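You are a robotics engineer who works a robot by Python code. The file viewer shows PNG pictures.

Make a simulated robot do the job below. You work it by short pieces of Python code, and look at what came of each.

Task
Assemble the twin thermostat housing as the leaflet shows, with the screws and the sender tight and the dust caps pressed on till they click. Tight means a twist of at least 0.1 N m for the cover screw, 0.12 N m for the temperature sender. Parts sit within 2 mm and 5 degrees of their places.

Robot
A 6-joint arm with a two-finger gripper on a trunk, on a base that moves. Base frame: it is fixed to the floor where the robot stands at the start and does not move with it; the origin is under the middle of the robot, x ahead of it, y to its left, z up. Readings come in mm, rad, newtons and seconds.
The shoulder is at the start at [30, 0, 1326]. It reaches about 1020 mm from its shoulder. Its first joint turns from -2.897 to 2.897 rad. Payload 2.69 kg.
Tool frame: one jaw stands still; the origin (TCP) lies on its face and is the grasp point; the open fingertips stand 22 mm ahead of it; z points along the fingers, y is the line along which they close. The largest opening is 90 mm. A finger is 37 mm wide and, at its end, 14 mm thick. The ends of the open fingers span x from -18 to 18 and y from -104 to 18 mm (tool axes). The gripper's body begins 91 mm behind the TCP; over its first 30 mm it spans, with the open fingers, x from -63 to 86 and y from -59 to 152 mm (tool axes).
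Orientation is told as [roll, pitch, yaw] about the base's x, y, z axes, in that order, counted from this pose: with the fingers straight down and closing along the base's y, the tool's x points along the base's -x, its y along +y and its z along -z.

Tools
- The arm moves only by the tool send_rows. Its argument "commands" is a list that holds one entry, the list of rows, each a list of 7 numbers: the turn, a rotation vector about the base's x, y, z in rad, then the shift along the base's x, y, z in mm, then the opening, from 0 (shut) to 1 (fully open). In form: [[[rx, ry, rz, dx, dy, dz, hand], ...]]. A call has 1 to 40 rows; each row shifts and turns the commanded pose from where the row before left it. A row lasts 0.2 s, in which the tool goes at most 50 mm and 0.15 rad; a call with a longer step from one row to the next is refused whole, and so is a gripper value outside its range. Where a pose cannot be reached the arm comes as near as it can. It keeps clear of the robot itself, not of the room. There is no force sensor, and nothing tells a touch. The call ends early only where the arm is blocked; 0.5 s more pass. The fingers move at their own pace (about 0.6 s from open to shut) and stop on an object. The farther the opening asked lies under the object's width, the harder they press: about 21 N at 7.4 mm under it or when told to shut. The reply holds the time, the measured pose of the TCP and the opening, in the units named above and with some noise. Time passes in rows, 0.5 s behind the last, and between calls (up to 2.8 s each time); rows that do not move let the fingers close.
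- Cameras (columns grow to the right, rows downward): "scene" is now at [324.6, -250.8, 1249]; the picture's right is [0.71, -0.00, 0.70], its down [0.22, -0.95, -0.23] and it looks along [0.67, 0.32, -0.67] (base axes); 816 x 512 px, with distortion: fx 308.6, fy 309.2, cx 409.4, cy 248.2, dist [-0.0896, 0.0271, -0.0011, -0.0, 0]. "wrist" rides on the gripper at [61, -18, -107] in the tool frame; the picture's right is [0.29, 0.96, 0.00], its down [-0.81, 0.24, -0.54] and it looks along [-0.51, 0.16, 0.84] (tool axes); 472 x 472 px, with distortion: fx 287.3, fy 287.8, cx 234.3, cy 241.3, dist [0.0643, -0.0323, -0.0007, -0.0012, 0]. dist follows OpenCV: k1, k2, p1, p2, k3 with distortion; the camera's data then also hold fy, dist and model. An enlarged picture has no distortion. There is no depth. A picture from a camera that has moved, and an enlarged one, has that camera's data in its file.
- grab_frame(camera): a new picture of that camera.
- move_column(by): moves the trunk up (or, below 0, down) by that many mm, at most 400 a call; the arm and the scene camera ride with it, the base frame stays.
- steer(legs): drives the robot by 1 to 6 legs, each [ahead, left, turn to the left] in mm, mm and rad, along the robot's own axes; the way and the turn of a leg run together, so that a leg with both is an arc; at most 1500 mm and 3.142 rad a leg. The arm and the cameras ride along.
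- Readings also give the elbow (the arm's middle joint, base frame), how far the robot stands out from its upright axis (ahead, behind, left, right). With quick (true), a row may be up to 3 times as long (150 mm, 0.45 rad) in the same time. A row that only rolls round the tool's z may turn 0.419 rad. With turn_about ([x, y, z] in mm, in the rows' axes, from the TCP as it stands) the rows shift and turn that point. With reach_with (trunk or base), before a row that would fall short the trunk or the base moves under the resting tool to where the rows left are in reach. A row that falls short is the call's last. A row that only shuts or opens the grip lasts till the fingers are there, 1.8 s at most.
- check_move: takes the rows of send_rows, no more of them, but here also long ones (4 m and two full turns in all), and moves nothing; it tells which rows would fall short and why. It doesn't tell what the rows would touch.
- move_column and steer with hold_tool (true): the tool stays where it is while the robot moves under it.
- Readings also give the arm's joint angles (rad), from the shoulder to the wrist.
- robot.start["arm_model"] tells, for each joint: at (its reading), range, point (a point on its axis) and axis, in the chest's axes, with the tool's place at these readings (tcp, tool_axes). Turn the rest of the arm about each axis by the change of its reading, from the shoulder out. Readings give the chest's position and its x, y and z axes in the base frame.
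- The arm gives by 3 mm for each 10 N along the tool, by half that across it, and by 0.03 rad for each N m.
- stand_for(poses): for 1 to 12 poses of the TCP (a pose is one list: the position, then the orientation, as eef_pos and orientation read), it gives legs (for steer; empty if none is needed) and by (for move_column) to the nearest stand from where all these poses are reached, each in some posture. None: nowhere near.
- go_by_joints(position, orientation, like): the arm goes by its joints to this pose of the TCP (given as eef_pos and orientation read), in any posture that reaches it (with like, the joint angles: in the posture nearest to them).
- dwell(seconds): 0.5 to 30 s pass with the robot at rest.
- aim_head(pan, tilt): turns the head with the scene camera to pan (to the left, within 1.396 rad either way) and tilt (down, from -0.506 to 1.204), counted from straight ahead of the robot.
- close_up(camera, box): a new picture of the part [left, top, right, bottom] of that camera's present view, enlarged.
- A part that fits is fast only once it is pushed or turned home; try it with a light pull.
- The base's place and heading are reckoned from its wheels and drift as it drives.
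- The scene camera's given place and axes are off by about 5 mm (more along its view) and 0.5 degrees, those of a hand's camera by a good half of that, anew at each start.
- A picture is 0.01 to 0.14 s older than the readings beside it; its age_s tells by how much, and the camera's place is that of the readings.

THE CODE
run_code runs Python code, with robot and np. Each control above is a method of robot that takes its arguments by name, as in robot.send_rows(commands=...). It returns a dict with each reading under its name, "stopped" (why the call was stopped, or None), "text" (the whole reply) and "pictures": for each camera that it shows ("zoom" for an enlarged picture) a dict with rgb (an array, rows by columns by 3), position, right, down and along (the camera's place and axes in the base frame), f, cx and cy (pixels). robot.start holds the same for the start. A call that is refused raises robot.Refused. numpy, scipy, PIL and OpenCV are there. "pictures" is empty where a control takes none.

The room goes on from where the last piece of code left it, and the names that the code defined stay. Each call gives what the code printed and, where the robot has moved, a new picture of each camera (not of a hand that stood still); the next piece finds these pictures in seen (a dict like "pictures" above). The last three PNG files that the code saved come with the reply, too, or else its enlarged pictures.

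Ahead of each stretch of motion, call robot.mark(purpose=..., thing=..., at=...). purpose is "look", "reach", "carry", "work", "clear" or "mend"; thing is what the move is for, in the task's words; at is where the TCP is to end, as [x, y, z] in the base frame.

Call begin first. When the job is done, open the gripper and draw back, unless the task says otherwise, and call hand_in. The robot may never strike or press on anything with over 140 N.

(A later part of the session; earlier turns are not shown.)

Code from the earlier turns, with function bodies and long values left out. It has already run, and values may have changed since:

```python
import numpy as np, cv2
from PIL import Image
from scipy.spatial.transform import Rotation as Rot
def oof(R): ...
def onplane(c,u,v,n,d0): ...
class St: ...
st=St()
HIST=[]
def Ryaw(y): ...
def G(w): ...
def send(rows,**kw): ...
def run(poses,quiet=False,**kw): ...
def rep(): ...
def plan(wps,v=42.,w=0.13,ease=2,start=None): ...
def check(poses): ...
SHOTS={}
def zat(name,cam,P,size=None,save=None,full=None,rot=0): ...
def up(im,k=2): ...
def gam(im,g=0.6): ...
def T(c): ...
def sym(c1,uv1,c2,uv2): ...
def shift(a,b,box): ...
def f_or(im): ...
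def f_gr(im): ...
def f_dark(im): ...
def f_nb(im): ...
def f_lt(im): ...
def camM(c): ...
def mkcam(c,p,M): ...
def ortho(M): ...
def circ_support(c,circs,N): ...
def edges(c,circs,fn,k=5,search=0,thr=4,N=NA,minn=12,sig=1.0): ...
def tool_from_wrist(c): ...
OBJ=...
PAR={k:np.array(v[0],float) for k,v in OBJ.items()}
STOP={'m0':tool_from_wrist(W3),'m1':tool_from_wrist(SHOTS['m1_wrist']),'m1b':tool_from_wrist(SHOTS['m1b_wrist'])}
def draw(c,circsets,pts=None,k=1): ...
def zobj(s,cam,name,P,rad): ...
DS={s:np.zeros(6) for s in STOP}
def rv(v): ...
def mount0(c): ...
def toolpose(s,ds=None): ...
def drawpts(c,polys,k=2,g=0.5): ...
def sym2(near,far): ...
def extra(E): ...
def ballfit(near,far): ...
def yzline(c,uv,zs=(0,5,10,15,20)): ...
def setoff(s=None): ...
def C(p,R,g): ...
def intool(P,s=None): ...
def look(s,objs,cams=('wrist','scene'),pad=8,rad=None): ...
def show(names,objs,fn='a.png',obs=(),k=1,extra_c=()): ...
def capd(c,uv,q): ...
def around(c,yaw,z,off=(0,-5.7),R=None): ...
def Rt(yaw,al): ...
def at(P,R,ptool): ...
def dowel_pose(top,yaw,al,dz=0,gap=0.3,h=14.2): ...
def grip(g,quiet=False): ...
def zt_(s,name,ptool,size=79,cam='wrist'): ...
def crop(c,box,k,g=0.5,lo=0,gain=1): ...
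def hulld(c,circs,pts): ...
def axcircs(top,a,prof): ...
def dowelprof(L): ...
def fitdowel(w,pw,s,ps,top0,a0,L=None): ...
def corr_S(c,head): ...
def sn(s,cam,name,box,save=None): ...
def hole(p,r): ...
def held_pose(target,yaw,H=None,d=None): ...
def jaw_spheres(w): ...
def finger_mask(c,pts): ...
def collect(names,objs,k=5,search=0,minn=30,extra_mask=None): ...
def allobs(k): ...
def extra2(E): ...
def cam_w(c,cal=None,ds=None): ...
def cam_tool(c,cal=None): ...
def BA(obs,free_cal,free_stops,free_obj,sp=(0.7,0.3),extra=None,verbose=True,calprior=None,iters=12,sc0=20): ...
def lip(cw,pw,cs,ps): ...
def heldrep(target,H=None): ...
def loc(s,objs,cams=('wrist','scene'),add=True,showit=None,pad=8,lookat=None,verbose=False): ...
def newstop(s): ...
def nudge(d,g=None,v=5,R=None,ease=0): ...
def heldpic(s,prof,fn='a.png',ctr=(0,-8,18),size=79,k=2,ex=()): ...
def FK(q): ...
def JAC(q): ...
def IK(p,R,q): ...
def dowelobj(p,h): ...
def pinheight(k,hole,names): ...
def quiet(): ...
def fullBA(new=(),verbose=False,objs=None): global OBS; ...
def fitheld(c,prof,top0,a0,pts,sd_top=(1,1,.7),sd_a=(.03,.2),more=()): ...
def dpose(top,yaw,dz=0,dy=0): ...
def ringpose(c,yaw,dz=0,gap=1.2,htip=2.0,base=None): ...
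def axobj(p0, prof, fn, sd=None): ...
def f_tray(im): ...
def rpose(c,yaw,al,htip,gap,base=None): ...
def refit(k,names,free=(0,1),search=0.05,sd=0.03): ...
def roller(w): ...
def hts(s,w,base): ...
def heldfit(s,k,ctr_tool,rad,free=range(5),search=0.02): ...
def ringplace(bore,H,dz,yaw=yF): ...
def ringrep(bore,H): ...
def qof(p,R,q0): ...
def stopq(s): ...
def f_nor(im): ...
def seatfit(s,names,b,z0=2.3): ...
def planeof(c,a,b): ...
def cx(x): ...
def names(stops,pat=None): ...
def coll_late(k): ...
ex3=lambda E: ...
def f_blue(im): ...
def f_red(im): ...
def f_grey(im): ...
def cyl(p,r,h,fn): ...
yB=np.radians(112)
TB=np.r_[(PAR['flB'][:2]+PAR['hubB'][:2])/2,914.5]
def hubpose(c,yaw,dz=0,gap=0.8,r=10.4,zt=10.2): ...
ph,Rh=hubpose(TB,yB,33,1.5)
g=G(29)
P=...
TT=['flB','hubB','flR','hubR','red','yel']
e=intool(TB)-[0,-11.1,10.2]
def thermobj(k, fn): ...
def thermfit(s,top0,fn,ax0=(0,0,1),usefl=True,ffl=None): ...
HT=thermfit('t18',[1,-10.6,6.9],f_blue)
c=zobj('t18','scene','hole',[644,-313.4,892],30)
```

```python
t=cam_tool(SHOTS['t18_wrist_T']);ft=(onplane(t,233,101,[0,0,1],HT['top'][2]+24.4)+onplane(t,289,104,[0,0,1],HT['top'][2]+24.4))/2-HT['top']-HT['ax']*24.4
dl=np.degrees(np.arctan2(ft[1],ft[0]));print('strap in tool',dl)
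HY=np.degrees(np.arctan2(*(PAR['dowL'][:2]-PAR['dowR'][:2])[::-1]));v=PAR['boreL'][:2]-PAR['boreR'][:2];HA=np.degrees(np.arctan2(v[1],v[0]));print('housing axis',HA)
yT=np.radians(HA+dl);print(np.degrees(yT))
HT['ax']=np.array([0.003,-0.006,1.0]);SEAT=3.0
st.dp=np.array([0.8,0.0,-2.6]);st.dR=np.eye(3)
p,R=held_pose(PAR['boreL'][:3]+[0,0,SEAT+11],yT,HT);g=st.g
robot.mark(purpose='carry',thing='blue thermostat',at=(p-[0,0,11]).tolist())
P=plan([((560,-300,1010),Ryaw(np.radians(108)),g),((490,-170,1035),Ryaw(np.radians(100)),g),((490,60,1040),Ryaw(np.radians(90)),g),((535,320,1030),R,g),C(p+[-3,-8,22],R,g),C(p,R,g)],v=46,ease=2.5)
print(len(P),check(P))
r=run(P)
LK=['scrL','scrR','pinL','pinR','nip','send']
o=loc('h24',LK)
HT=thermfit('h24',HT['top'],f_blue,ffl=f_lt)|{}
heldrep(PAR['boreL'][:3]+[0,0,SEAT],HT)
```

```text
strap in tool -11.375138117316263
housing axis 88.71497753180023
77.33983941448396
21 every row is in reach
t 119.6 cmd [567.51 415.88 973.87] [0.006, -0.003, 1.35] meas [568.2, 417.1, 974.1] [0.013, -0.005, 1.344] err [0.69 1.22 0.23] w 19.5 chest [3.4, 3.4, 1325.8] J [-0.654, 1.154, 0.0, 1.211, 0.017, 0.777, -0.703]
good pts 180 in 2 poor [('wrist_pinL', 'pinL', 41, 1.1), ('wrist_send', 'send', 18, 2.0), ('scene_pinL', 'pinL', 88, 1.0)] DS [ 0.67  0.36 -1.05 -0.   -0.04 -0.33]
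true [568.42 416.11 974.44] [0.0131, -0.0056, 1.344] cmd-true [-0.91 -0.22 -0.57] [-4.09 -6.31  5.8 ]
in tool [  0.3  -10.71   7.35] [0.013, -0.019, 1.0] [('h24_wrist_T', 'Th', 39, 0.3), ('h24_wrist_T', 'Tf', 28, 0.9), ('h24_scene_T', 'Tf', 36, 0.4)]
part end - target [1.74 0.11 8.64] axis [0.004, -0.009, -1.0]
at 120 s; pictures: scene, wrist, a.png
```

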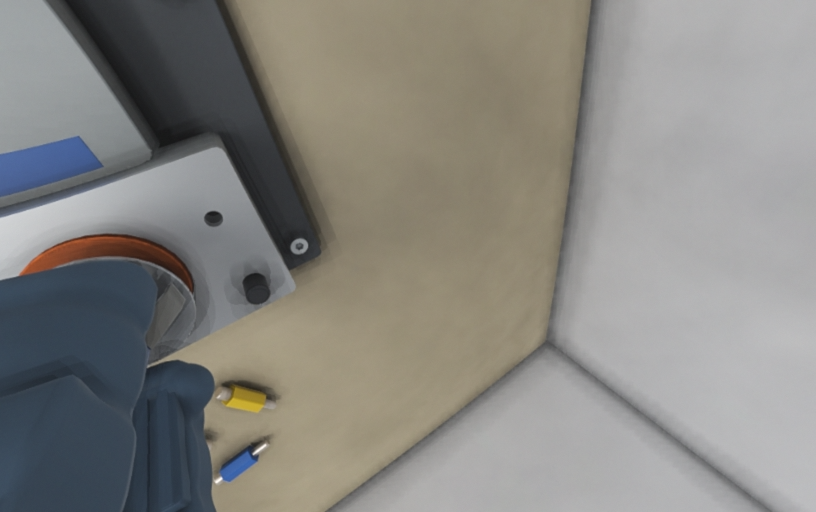

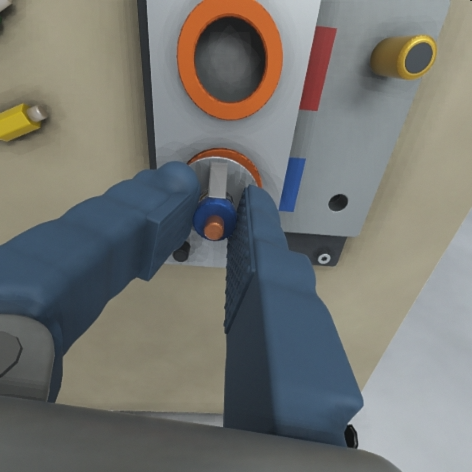

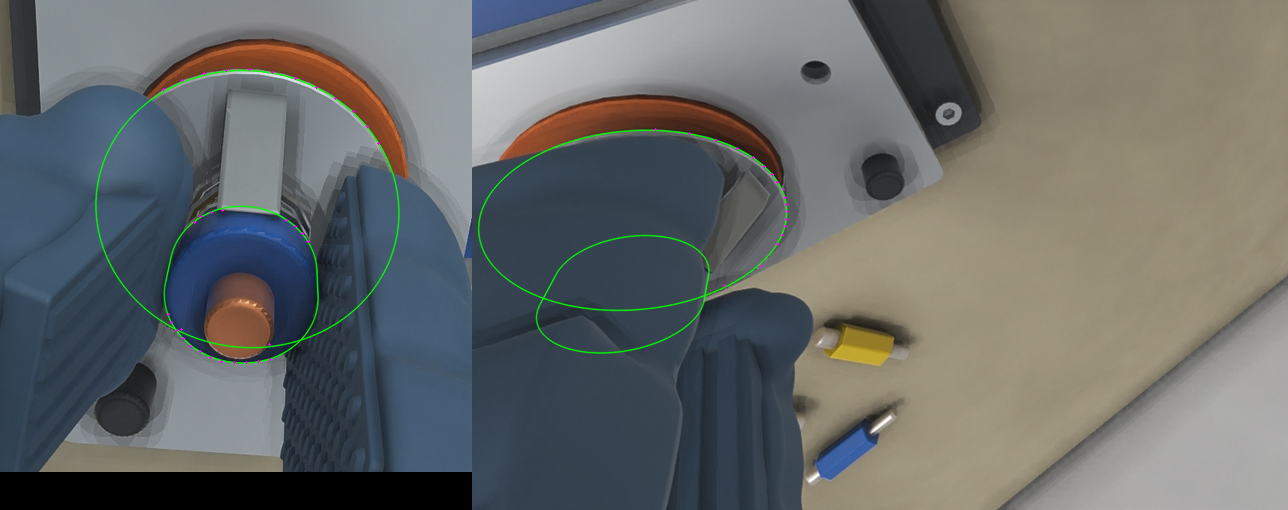

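```python
import inspect
print([n for n in SHOTS if n.startswith('h24') or n.startswith('h23')])
Image.fromarray(SHOTS['h24_wrist']['rgb']).resize((944,944)).save('a.png')
Image.fromarray(SHOTS['h24_scene']['rgb']).resize((1632,1024)).save('b.png')
```

```text
['h23_wrist', 'h23_scene', 'h23_wrist_scrR', 'h23_wrist_pinR', 'h23_scene_scrR', 'h23_scene_pinR', 'h23_wrist_rz', 'h23_scene_rz', 'h24_wrist', 'h24_scene', 'h24_wrist_scrL', 'h24_wrist_pinL', 'h24_wrist_nip', 'h24_wrist_send', 'h24_scene_scrL', 'h24_scene_pinL', 'h24_wrist_T', 'h24_scene_T']
at 120 s; pictures: a.png, b.png
```

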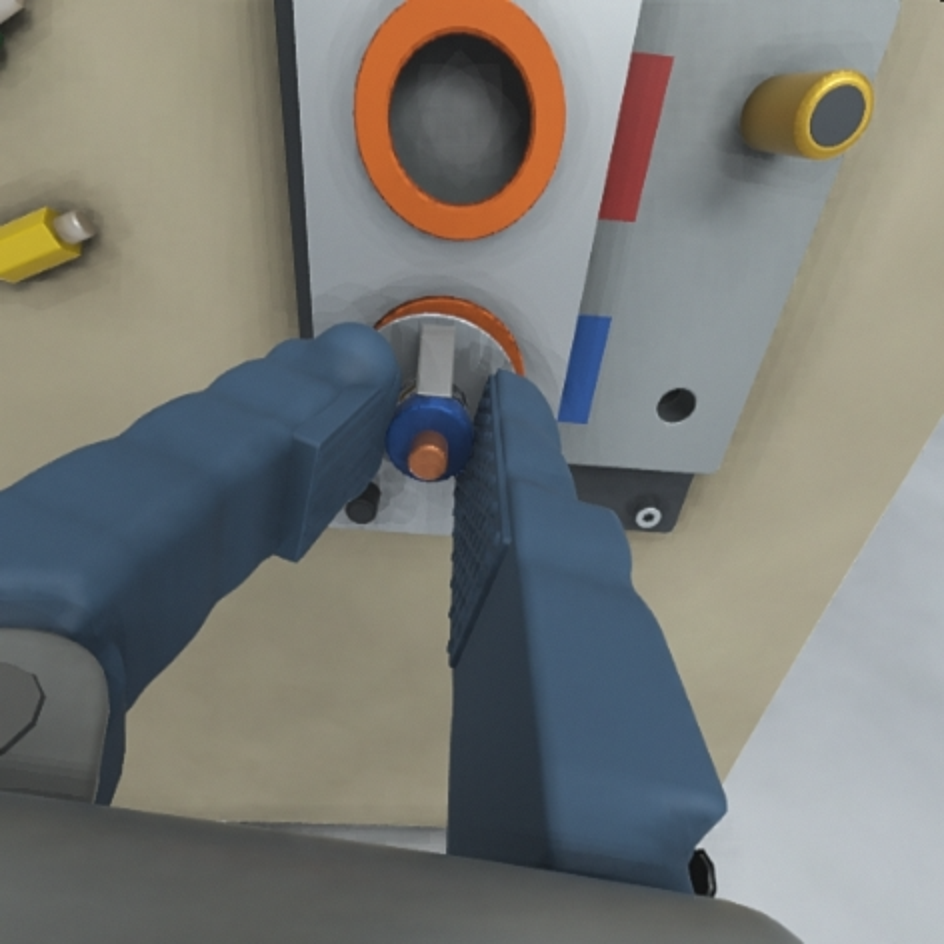

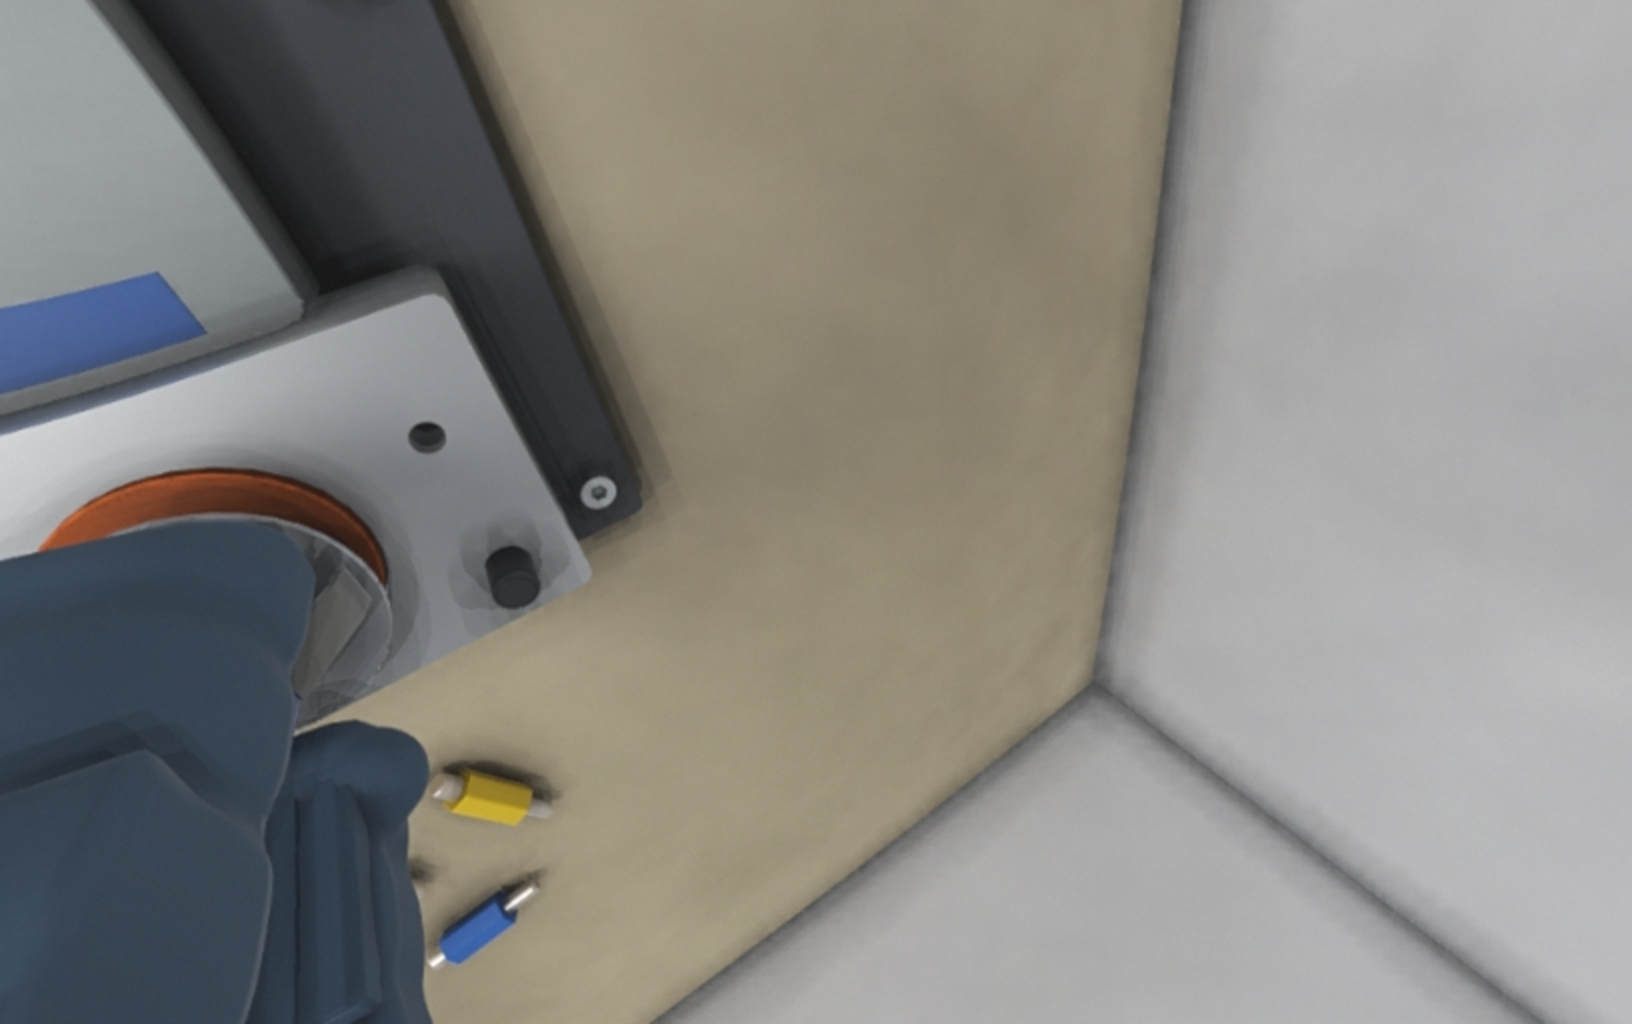

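```python
for k,b in(('rgR','boreR'),('rgL','boreL')):
    OBJ[k]=cyl([*PAR[b][:2],932.3],23.65,3.0,f_or);PAR[k]=np.array(OBJ[k][0],float)
zobj('h24','wrist','rgR',PAR['rgR'][:3],32);zobj('h24','wrist','rgL',PAR['rgL'][:3],32);zobj('h24','scene','rgL',PAR['rgL'][:3],32)
show(['h24_wrist_rgR','h24_wrist_rgL','h24_wrist_send','h24_wrist_nip'],['rgR','rgL','send','nip'],'a.png')
show(['h24_scene_rgL','h24_scene_scrL','h24_scene_pinL'],['rgL','scrL','pinL'],'b.png')
```

```text
at 120 s; pictures: a.png
```

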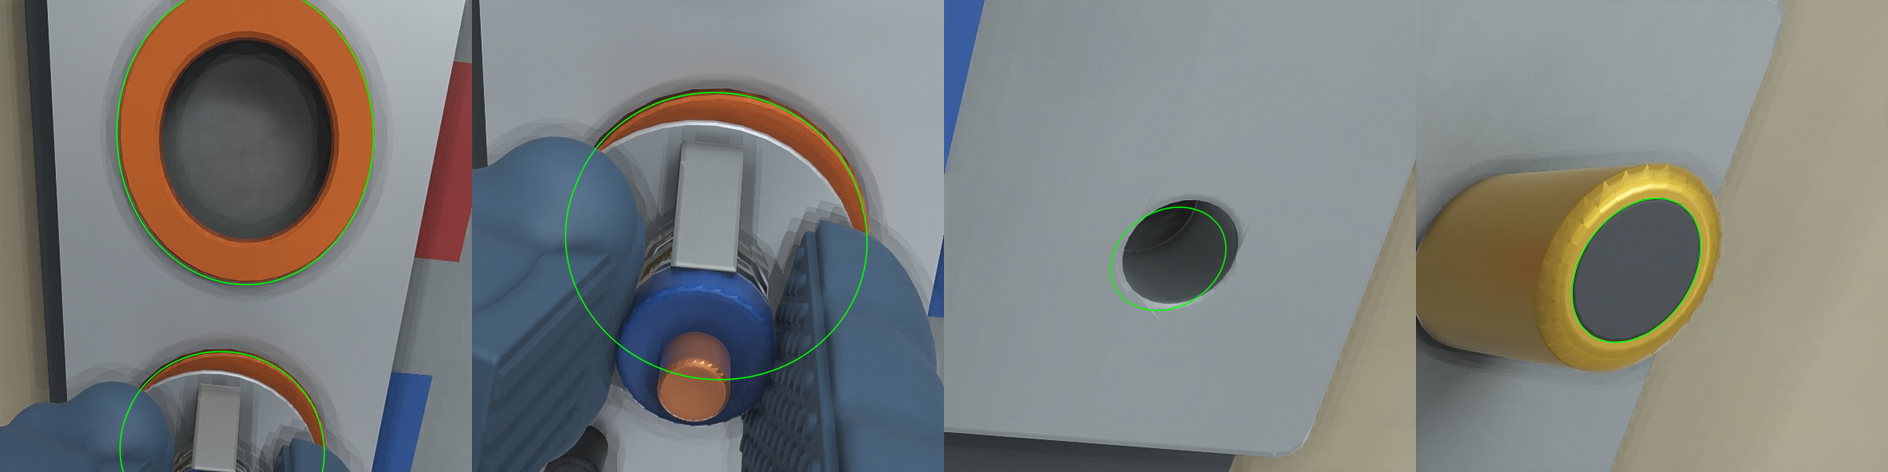

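```python
N=[n for n in SHOTS if 'send' in n];print(N)
o=refit('send',N,free=(0,1,2,3),search=0.05)
show(N[:4],['send'],'a.png',obs=o)
show(['h24_scene_rgL','h24_scene_scrL','h24_scene_pinL'],['rgL','scrL','pinL'],'c.png')
```

```text
['h2_scene_send', 'h12_wrist_send', 'h15_wrist_send', 'h24_wrist_send']
send [499.55 423.69 913.34   6.24] [('h12_wrist_send', 90, 0.2), ('h15_wrist_send', 90, 0.5), ('h24_wrist_send', 90, 0.2)]
at 120 s; pictures: none, as the robot has not moved
```

```python
LK=['scrL','scrR','pinL','pinR','nip','send','rgR','rgL']
N=[n for n in SHOTS if n.startswith('h24_') and 'dist' not in SHOTS[n] and not n.endswith('_T')]
o=collect(N,['scrL','pinL','nip','send','rgR'],k=5,minn=15)+collect(['h24_wrist_rgL','h24_scene_rgL'],['rgL'],k=4,minn=10)
print(DS['h24'])
rs=BA(o,[],['h24'],[],verbose=True,sc0=3,iters=6,sp=(1,0.3));print(rs);setoff()
heldrep(PAR['boreL'][:3]+[0,0,SEAT],HT)
show(['h24_scene_rgL','h24_scene_scrL'],['rgL','scrL','pinL'],'c.png',obs=o)
```

```text
[ 0.67  0.36 -1.05 -0.   -0.04 -0.33]
s h24 [ 0.68  0.4  -0.98 -0.03 -0.03 -0.21] +- [0.07 0.05 0.08 0.2  0.22 0.1 ]
[('h24_wrist_pinL', 'pinL', 43, 1.2361997296122809), ('h24_wrist_nip', 'nip', 90, 0.31026717018499994), ('h24_wrist_send', 'send', 90, 0.10235278900756128), ('h24_scene_scrL', 'scrL', 90, 0.24670948237434231), ('h24_scene_pinL', 'pinL', 89, 0.8787929618441126), ('h24_wrist_rgR', 'rgR', 72, 1.4843466797086933), ('h24_wrist_rgL', 'pinL', 16, 0.6554199185811598), ('h24_scene_rgL', 'scrL', 82, 0.20717660711262909), ('h24_scene_rgL', 'pinL', 90, 0.33884973472225965), ('h24_wrist_rgL', 'rgL', 33, 2.7632033074098103), ('h24_scene_rgL', 'rgL', 24, 2.6050623880837804)]
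true [568.43 416.14 974.52] [0.0131, -0.0054, 1.3446] cmd-true [-0.92 -0.26 -0.65] [-3.93 -6.36  5.23]
part end - target [1.75 0.14 8.71] axis [0.004, -0.009, -1.0]
at 120 s; pictures: c.png
```

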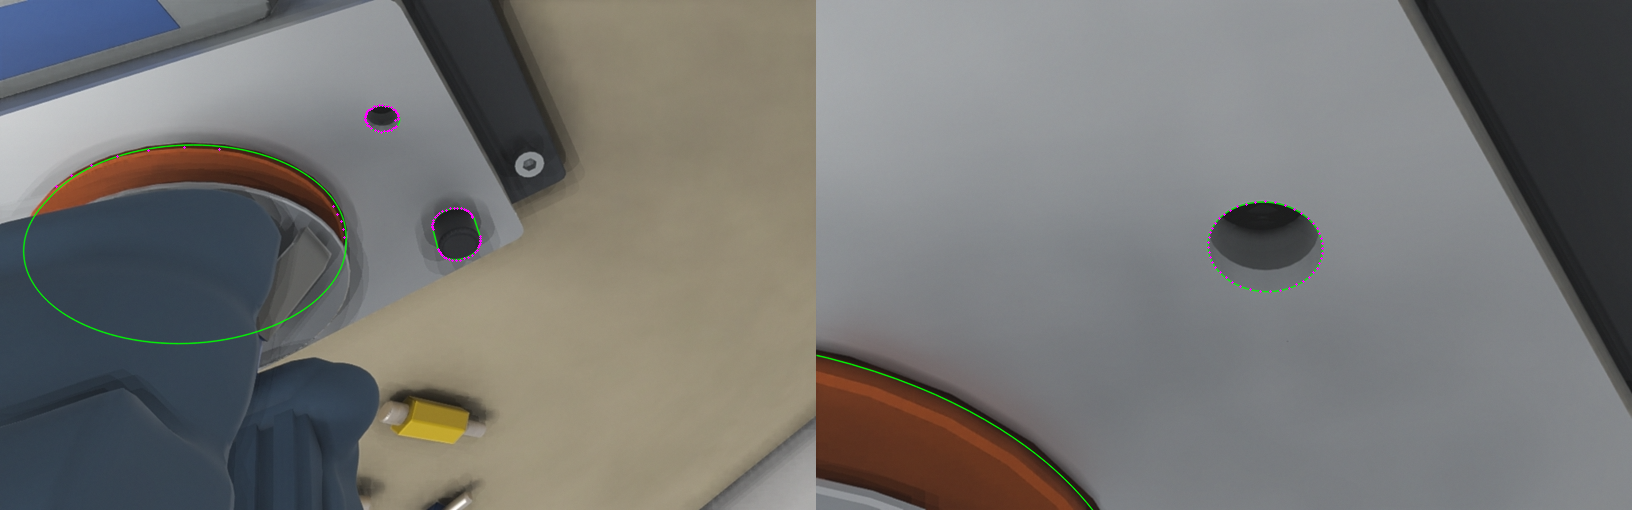

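```python
tgt=st.p+[-1.6,-0.1,-8.9]
robot.mark(purpose='carry',thing='blue thermostat',at=[float(x) for x in tgt])
run(plan([(st.p+[-1.6,-0.1,-2.2],st.R,st.g),(tgt,st.R,st.g)],v=2.5,ease=0))
LK=['scrL','scrR','pinL','pinR','nip','send']
o=loc('h25',LK)
H=thermfit('h25',HT['top'],f_blue,HT['ax']);heldrep(PAR['boreL'][:3]+[0,0,SEAT],H);heldrep(PAR['boreL'][:3]+[0,0,SEAT],HT)
```

```text
t 120.8 cmd [565.91 415.78 964.97] [0.006, -0.003, 1.35] meas [566.9, 416.5, 964.4] [0.006, -0.004, 1.344] err [ 0.99  0.72 -0.57] w 19.5 chest [3.5, 3.7, 1325.8] J [-0.66, 1.162, 0.0, 1.22, 0.007, 0.756, -0.691]
good pts 270 in 3 poor [('wrist_pinL', 'pinL', 41, 1.3), ('scene_pinL', 'pinL', 84, 0.8)] DS [-0.53  0.65  0.08 -0.03 -0.03 -0.41]
true [565.47 416.38 965.59] [0.0046, -0.0034, 1.3448] cmd-true [ 0.43 -0.59 -0.62] [-0.06  1.47  5.01]
in tool [ -0.02 -10.68   7.85] [-0.001, -0.014, 1.0] [('h25_wrist_T', 'Th', 39, 0.5), ('h25_scene_T', 'Tf', 28, 0.5)]
part end - target [-0.95  0.96 -0.63] axis [0.01, 0.002, -1.0]
part end - target [-0.95  0.25 -0.12] axis [0.011, -0.013, -1.0]
at 121 s; pictures: scene, wrist, a.png
```

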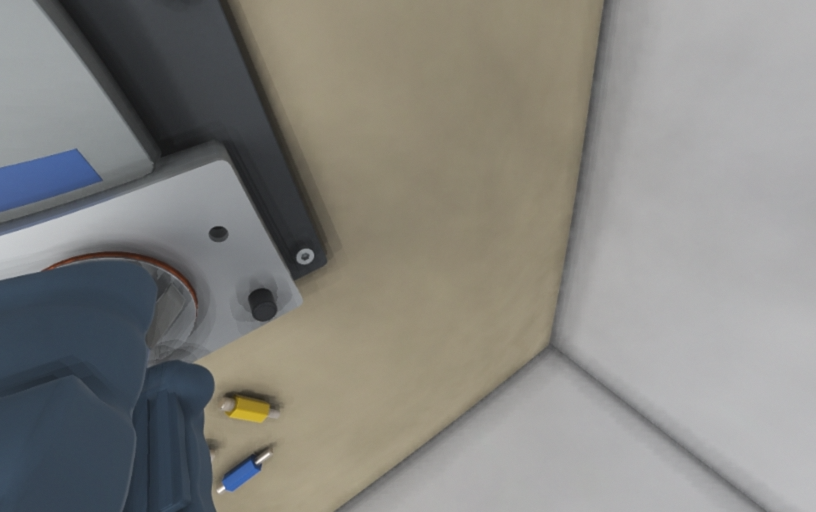

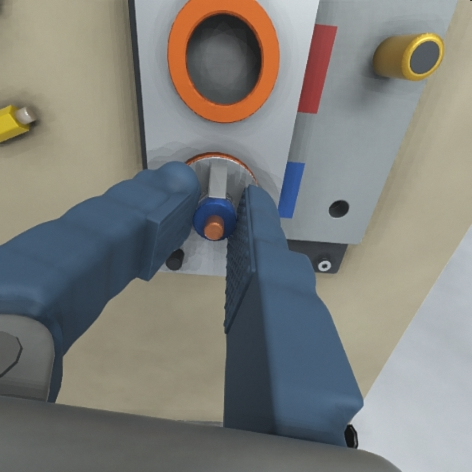

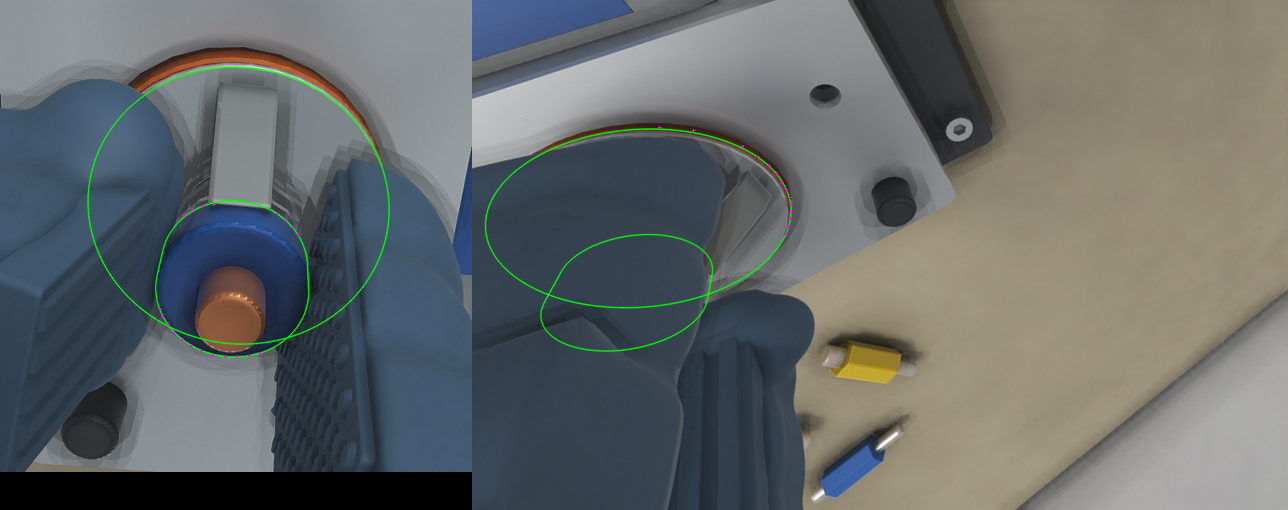

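```python
tgt=st.p+[0.5,0,-1.3]
robot.mark(purpose='work',thing='blue thermostat',at=[float(x) for x in tgt])
run([(tgt,st.R,st.g)],quiet=True)
ey=st.R[:,1].copy();ey[2]=0
tgt=st.p+ey*2.5+[0,0,42]
robot.mark(purpose='clear',thing='blue thermostat',at=[float(x) for x in tgt])
p0=st.p.copy()
P=[(p0,st.R,G(30))]
P+=plan([(p0+ey*1.5+[0,0,2],st.R,G(30)),(p0+ey*2.5+[0,0,18],st.R,G(31)),(tgt,st.R,G(32))],v=16,ease=1,start=(p0,st.R,G(30)))
run(P)
o=loc('h26',LK)
H=thermfit('h26',intool(PAR['boreL'][:3]+[0,0,SEAT+26.05]),f_blue);print(PAR['Th'],PAR['Th'][:3]-PAR['boreL'][:3])
```

```text
t 123.3 cmd [ 563.97  416.33 1005.67] [0.006, -0.003, 1.35] meas [564.8, 416.6, 1005.7] [0.004, -0.004, 1.344] err [0.83 0.27 0.03] w 31.2 chest [3.2, 3.5, 1325.8] J [-0.66, 1.084, 0.0, 1.26, 0.007, 0.794, -0.689]
good pts 400 in 5 poor [('scene_pinL', 'pinL', 88, 0.8), ('scene_send', 'send', 56, 1.3)] DS [-1.47  1.3  -0.29 -0.21 -0.04 -0.09]
true [ 563.5   415.67 1007.15] [0.0033, -0.005, 1.3449] cmd-true [ 0.47  0.66 -1.48] [-1.39  3.07  4.98]
in tool [ -0.28 -13.15  48.98] [-0.008, -0.015, 1.0] [('h26_wrist_T', 'Th', 77, 0.2), ('h26_wrist_T', 'Tf', 22, 2.5), ('h26_scene_T', 'Tf', 13, 1.3)]
[576.27 413.28 958.13   0.73   0.52] [-0.8   0.14 28.86]
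at 123 s; pictures: scene, wrist, a.png
```

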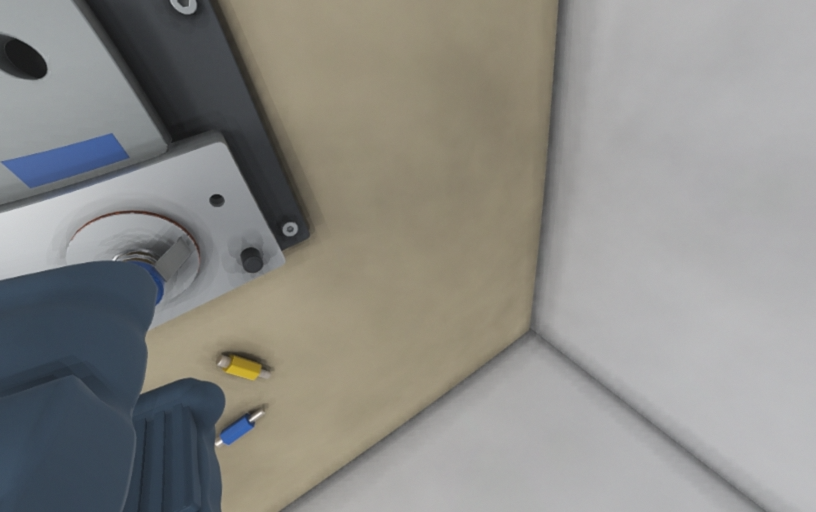

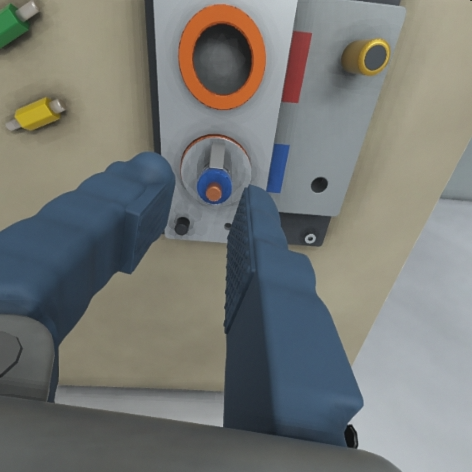

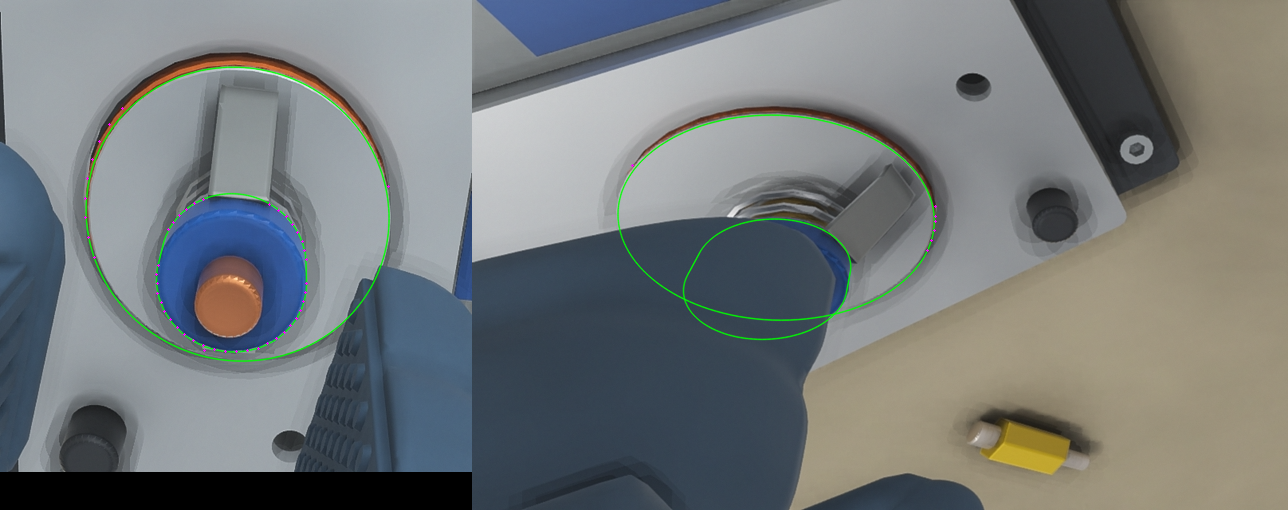

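```python
for s in ['t14','t15','t16','t17','t18','h21','h22','h23','h24','h25','h26']:
    if s in STOP:
        p,R=toolpose(s);c=SHOTS[s+'_wrist']
        print(s,p,np.round(np.degrees(oof(R)),1),'cmd-true',c['cp']-p, (Rot.from_matrix(c['cR']@R.T).as_rotvec()*1000).round(1) if 'cR' in c else list(c.keys()),c.get('w'))
print(type(HIST),len(HIST));print(HIST[-1] if isinstance(HIST,list) else '')
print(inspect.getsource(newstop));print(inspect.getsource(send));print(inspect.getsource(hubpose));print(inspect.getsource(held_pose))
print([n for n in SHOTS if n[:3] in('t16','t17','t18')])
```

```text
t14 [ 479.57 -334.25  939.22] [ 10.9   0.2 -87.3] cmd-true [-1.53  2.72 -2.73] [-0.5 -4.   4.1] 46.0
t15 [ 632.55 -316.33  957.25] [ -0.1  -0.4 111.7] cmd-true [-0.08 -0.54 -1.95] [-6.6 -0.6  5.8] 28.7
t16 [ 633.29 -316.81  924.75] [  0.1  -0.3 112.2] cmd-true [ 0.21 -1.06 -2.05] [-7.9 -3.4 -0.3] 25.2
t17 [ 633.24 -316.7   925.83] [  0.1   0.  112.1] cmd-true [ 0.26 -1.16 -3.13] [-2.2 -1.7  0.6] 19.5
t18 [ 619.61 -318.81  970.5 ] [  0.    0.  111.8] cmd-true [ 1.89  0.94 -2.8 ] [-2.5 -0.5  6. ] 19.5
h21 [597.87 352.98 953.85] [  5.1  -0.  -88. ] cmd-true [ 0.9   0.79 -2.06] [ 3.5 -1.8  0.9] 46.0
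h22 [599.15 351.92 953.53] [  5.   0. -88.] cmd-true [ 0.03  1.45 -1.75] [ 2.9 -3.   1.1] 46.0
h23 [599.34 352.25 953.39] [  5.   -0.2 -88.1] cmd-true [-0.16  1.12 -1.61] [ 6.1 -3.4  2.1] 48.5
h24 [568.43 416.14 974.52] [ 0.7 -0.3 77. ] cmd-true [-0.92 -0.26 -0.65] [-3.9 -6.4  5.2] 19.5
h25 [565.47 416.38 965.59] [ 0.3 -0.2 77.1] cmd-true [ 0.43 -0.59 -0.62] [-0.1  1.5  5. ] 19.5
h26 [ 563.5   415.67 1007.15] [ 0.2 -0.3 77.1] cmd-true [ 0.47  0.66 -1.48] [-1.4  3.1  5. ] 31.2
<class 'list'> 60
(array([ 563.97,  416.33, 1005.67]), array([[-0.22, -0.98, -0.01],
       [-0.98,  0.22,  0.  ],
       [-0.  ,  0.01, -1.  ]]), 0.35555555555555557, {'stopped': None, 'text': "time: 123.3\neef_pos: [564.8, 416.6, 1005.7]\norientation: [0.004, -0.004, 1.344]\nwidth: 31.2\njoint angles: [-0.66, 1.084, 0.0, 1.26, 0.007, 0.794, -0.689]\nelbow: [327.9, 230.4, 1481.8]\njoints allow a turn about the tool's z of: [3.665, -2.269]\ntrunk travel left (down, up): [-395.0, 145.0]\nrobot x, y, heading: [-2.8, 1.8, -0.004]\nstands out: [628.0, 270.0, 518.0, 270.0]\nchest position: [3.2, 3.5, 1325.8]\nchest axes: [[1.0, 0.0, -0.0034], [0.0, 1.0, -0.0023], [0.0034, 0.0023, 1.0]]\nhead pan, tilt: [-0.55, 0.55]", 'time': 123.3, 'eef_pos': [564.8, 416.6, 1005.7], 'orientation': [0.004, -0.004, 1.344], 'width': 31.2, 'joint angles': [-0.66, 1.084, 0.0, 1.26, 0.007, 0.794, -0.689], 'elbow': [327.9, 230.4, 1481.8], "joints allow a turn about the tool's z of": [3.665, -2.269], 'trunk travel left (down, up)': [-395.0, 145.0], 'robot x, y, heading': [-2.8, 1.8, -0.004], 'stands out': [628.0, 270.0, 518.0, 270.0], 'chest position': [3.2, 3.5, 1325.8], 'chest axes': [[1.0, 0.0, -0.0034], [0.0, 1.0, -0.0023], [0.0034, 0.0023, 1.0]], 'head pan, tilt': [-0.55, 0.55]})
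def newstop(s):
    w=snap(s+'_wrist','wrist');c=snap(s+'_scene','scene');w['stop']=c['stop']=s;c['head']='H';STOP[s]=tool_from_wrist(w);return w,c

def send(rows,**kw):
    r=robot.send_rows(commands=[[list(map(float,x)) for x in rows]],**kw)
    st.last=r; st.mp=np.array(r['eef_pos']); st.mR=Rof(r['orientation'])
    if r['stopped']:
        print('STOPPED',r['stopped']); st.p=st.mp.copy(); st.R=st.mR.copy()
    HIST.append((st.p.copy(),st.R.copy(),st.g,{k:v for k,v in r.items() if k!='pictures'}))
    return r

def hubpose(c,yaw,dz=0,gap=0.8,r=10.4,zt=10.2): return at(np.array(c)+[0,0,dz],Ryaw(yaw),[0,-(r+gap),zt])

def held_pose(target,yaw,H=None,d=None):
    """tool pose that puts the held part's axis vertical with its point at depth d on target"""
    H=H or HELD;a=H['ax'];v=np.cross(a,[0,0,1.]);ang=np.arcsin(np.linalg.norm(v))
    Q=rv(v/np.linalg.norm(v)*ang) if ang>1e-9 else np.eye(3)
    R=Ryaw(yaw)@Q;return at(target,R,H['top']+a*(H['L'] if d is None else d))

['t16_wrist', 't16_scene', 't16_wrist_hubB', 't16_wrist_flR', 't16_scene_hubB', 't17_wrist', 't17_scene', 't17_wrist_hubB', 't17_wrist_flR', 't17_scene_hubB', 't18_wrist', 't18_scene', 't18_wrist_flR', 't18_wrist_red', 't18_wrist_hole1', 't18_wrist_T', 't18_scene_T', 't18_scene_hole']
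at 123 s; pictures: none, as the robot has not moved
```

```python
Image.fromarray(np.hstack([up(SHOTS['t18_wrist']['rgb'],2),up(SHOTS['t1_wrist']['rgb'],2)])).save('a.png')
print([n for n in SHOTS if n[0]=='m' or n.startswith('h1_') or n.startswith('h11_') or n.startswith('h12_')])
Image.fromarray(up(SHOTS['m1_scene']['rgb'],2)).save('b.png') if 'm1_scene' in SHOTS else None
Image.fromarray(up(SHOTS['h1_scene']['rgb'],2)).save('c.png')
```

```text
['m1_scene', 'm1_wrist', 'm1_wrist_00', 'm1_wrist_01', 'm1_wrist_02', 'm1_wrist_10', 'm1_wrist_11', 'm1_wrist_12', 'm1_wrist_20', 'm1_wrist_21', 'm1_wrist_22', 'm1_scene_00', 'm1_scene_01', 'm1_scene_02', 'm1_scene_10', 'm1_scene_11', 'm1_scene_12', 'm1_scene_20', 'm1_scene_21', 'm1_scene_22', 'm1_fa', 'm1_fing', 'm1_leafabove', 'm1_cover', 'm1_f1', 'm1_f2', 'm1_f3', 'm1b_scene', 'm1b_f', 'm1b_scene_00', 'm1b_scene_01', 'm1b_scene_02', 'm1b_scene_10', 'm1b_scene_11', 'm1b_scene_12', 'm1b_scene_20', 'm1b_scene_21', 'm1b_scene_22', 'm1b_wrist_00', 'm1b_wrist_01', 'm1b_wrist_02', 'm1b_wrist_10', 'm1b_wrist_11', 'm1b_wrist_12', 'm1b_wrist_20', 'm1b_wrist_21', 'm1b_wrist_22', 'm1b_wrist', 'm0S3_a', 'm0S3_b', 'm0W3_a', 'm0W3_b', 'm0W3_c', 'm0S4_a', 'm0S4_b', 'm0S4_c', 'm0S4_d', 'm2_wrist', 'm2_scene', 'm2_wrist_ringA', 'm2_wrist_ringB', 'm2_wrist_d1', 'm2_wrist_d2', 'm2_scene_ringA', 'm2_scene_ringB', 'm2_scene_d1', 'm2_scene_d2', 'm2_tipS', 'm2_tipW', 'm2_tip2', 'm2_tip3', 'm3_wrist', 'm3_scene', 'm3_wrist_d1', 'm3_wrist_d2', 'm3_wrist_ringA', 'm3_wrist_ringB', 'm3_scene_d1', 'm3_scene_ringB', 'm4_wrist', 'm4_scene', 'm4_wrist_d1', 'm4_wrist_d2', 'm4_wrist_ringA', 'm4_wrist_ringB', 'm4_tip', 'm4_tipS', 'm5_wrist', 'm5_scene', 'm5_wrist_d1', 'm5_wrist_d2', 'm5_wrist_ringA', 'm5_wrist_ringB', 'm6_wrist', 'm6_scene', 'm6_wrist_d1',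 'm6_wrist_d2', 'm6_wrist_ringA', 'm6_wrist_ringB', 'm7_wrist', 'm7_scene', 'm7_wrist_d2', 'm7_wrist_ringA', 'm7_wrist_ringB', 'm7_wrist_held', 'm8_wrist', 'm8_scene', 'm8_wrist_d2', 'm8_wrist_ringA', 'm8_wrist_ringB', 'm8_wrist_held', 'm8_scene_held', 'm8_scene_held2', 'm8_leaf', 'h1_wrist', 'h1_scene', 'h1_wrist_held', 'h1_scene_drv', 'h1_scene_drvtip', 'h1_scene_hR', 'h1_scene_hR2', 'h1_scene_nip', 'h1_scene_bolt', 'h1_wrist_hL', 'h1_wrist_step', 'h1_wrist_boltR', 'h1_wrist_boltL', 'h1_wrist_cov', 'h1_wrist_drv', 'h11_wrist', 'h11_scene', 'h11_wrist_scrR', 'h11_wrist_boreL', 'h11_wrist_boreR', 'h11_wrist_nip', 'h11_wrist_dowR', 'h11_scene_scrR', 'h11_scene_dowR', 'h11_wrist_held', 'h11_scene_drv', 'h11_scene_drvtip', 'h11_wrist_drv', 'h11_scene_cov', 'h12_wrist', 'h12_scene', 'h12_wrist_scrR', 'h12_wrist_boreL', 'h12_wrist_boreR', 'h12_scene_scrR', 'h12_scene_boreR', 'h12_wrist_send', 'h12_wrist_nip', 'h12_scene_drv']
at 123 s; pictures: a.png, b.png, c.png
```

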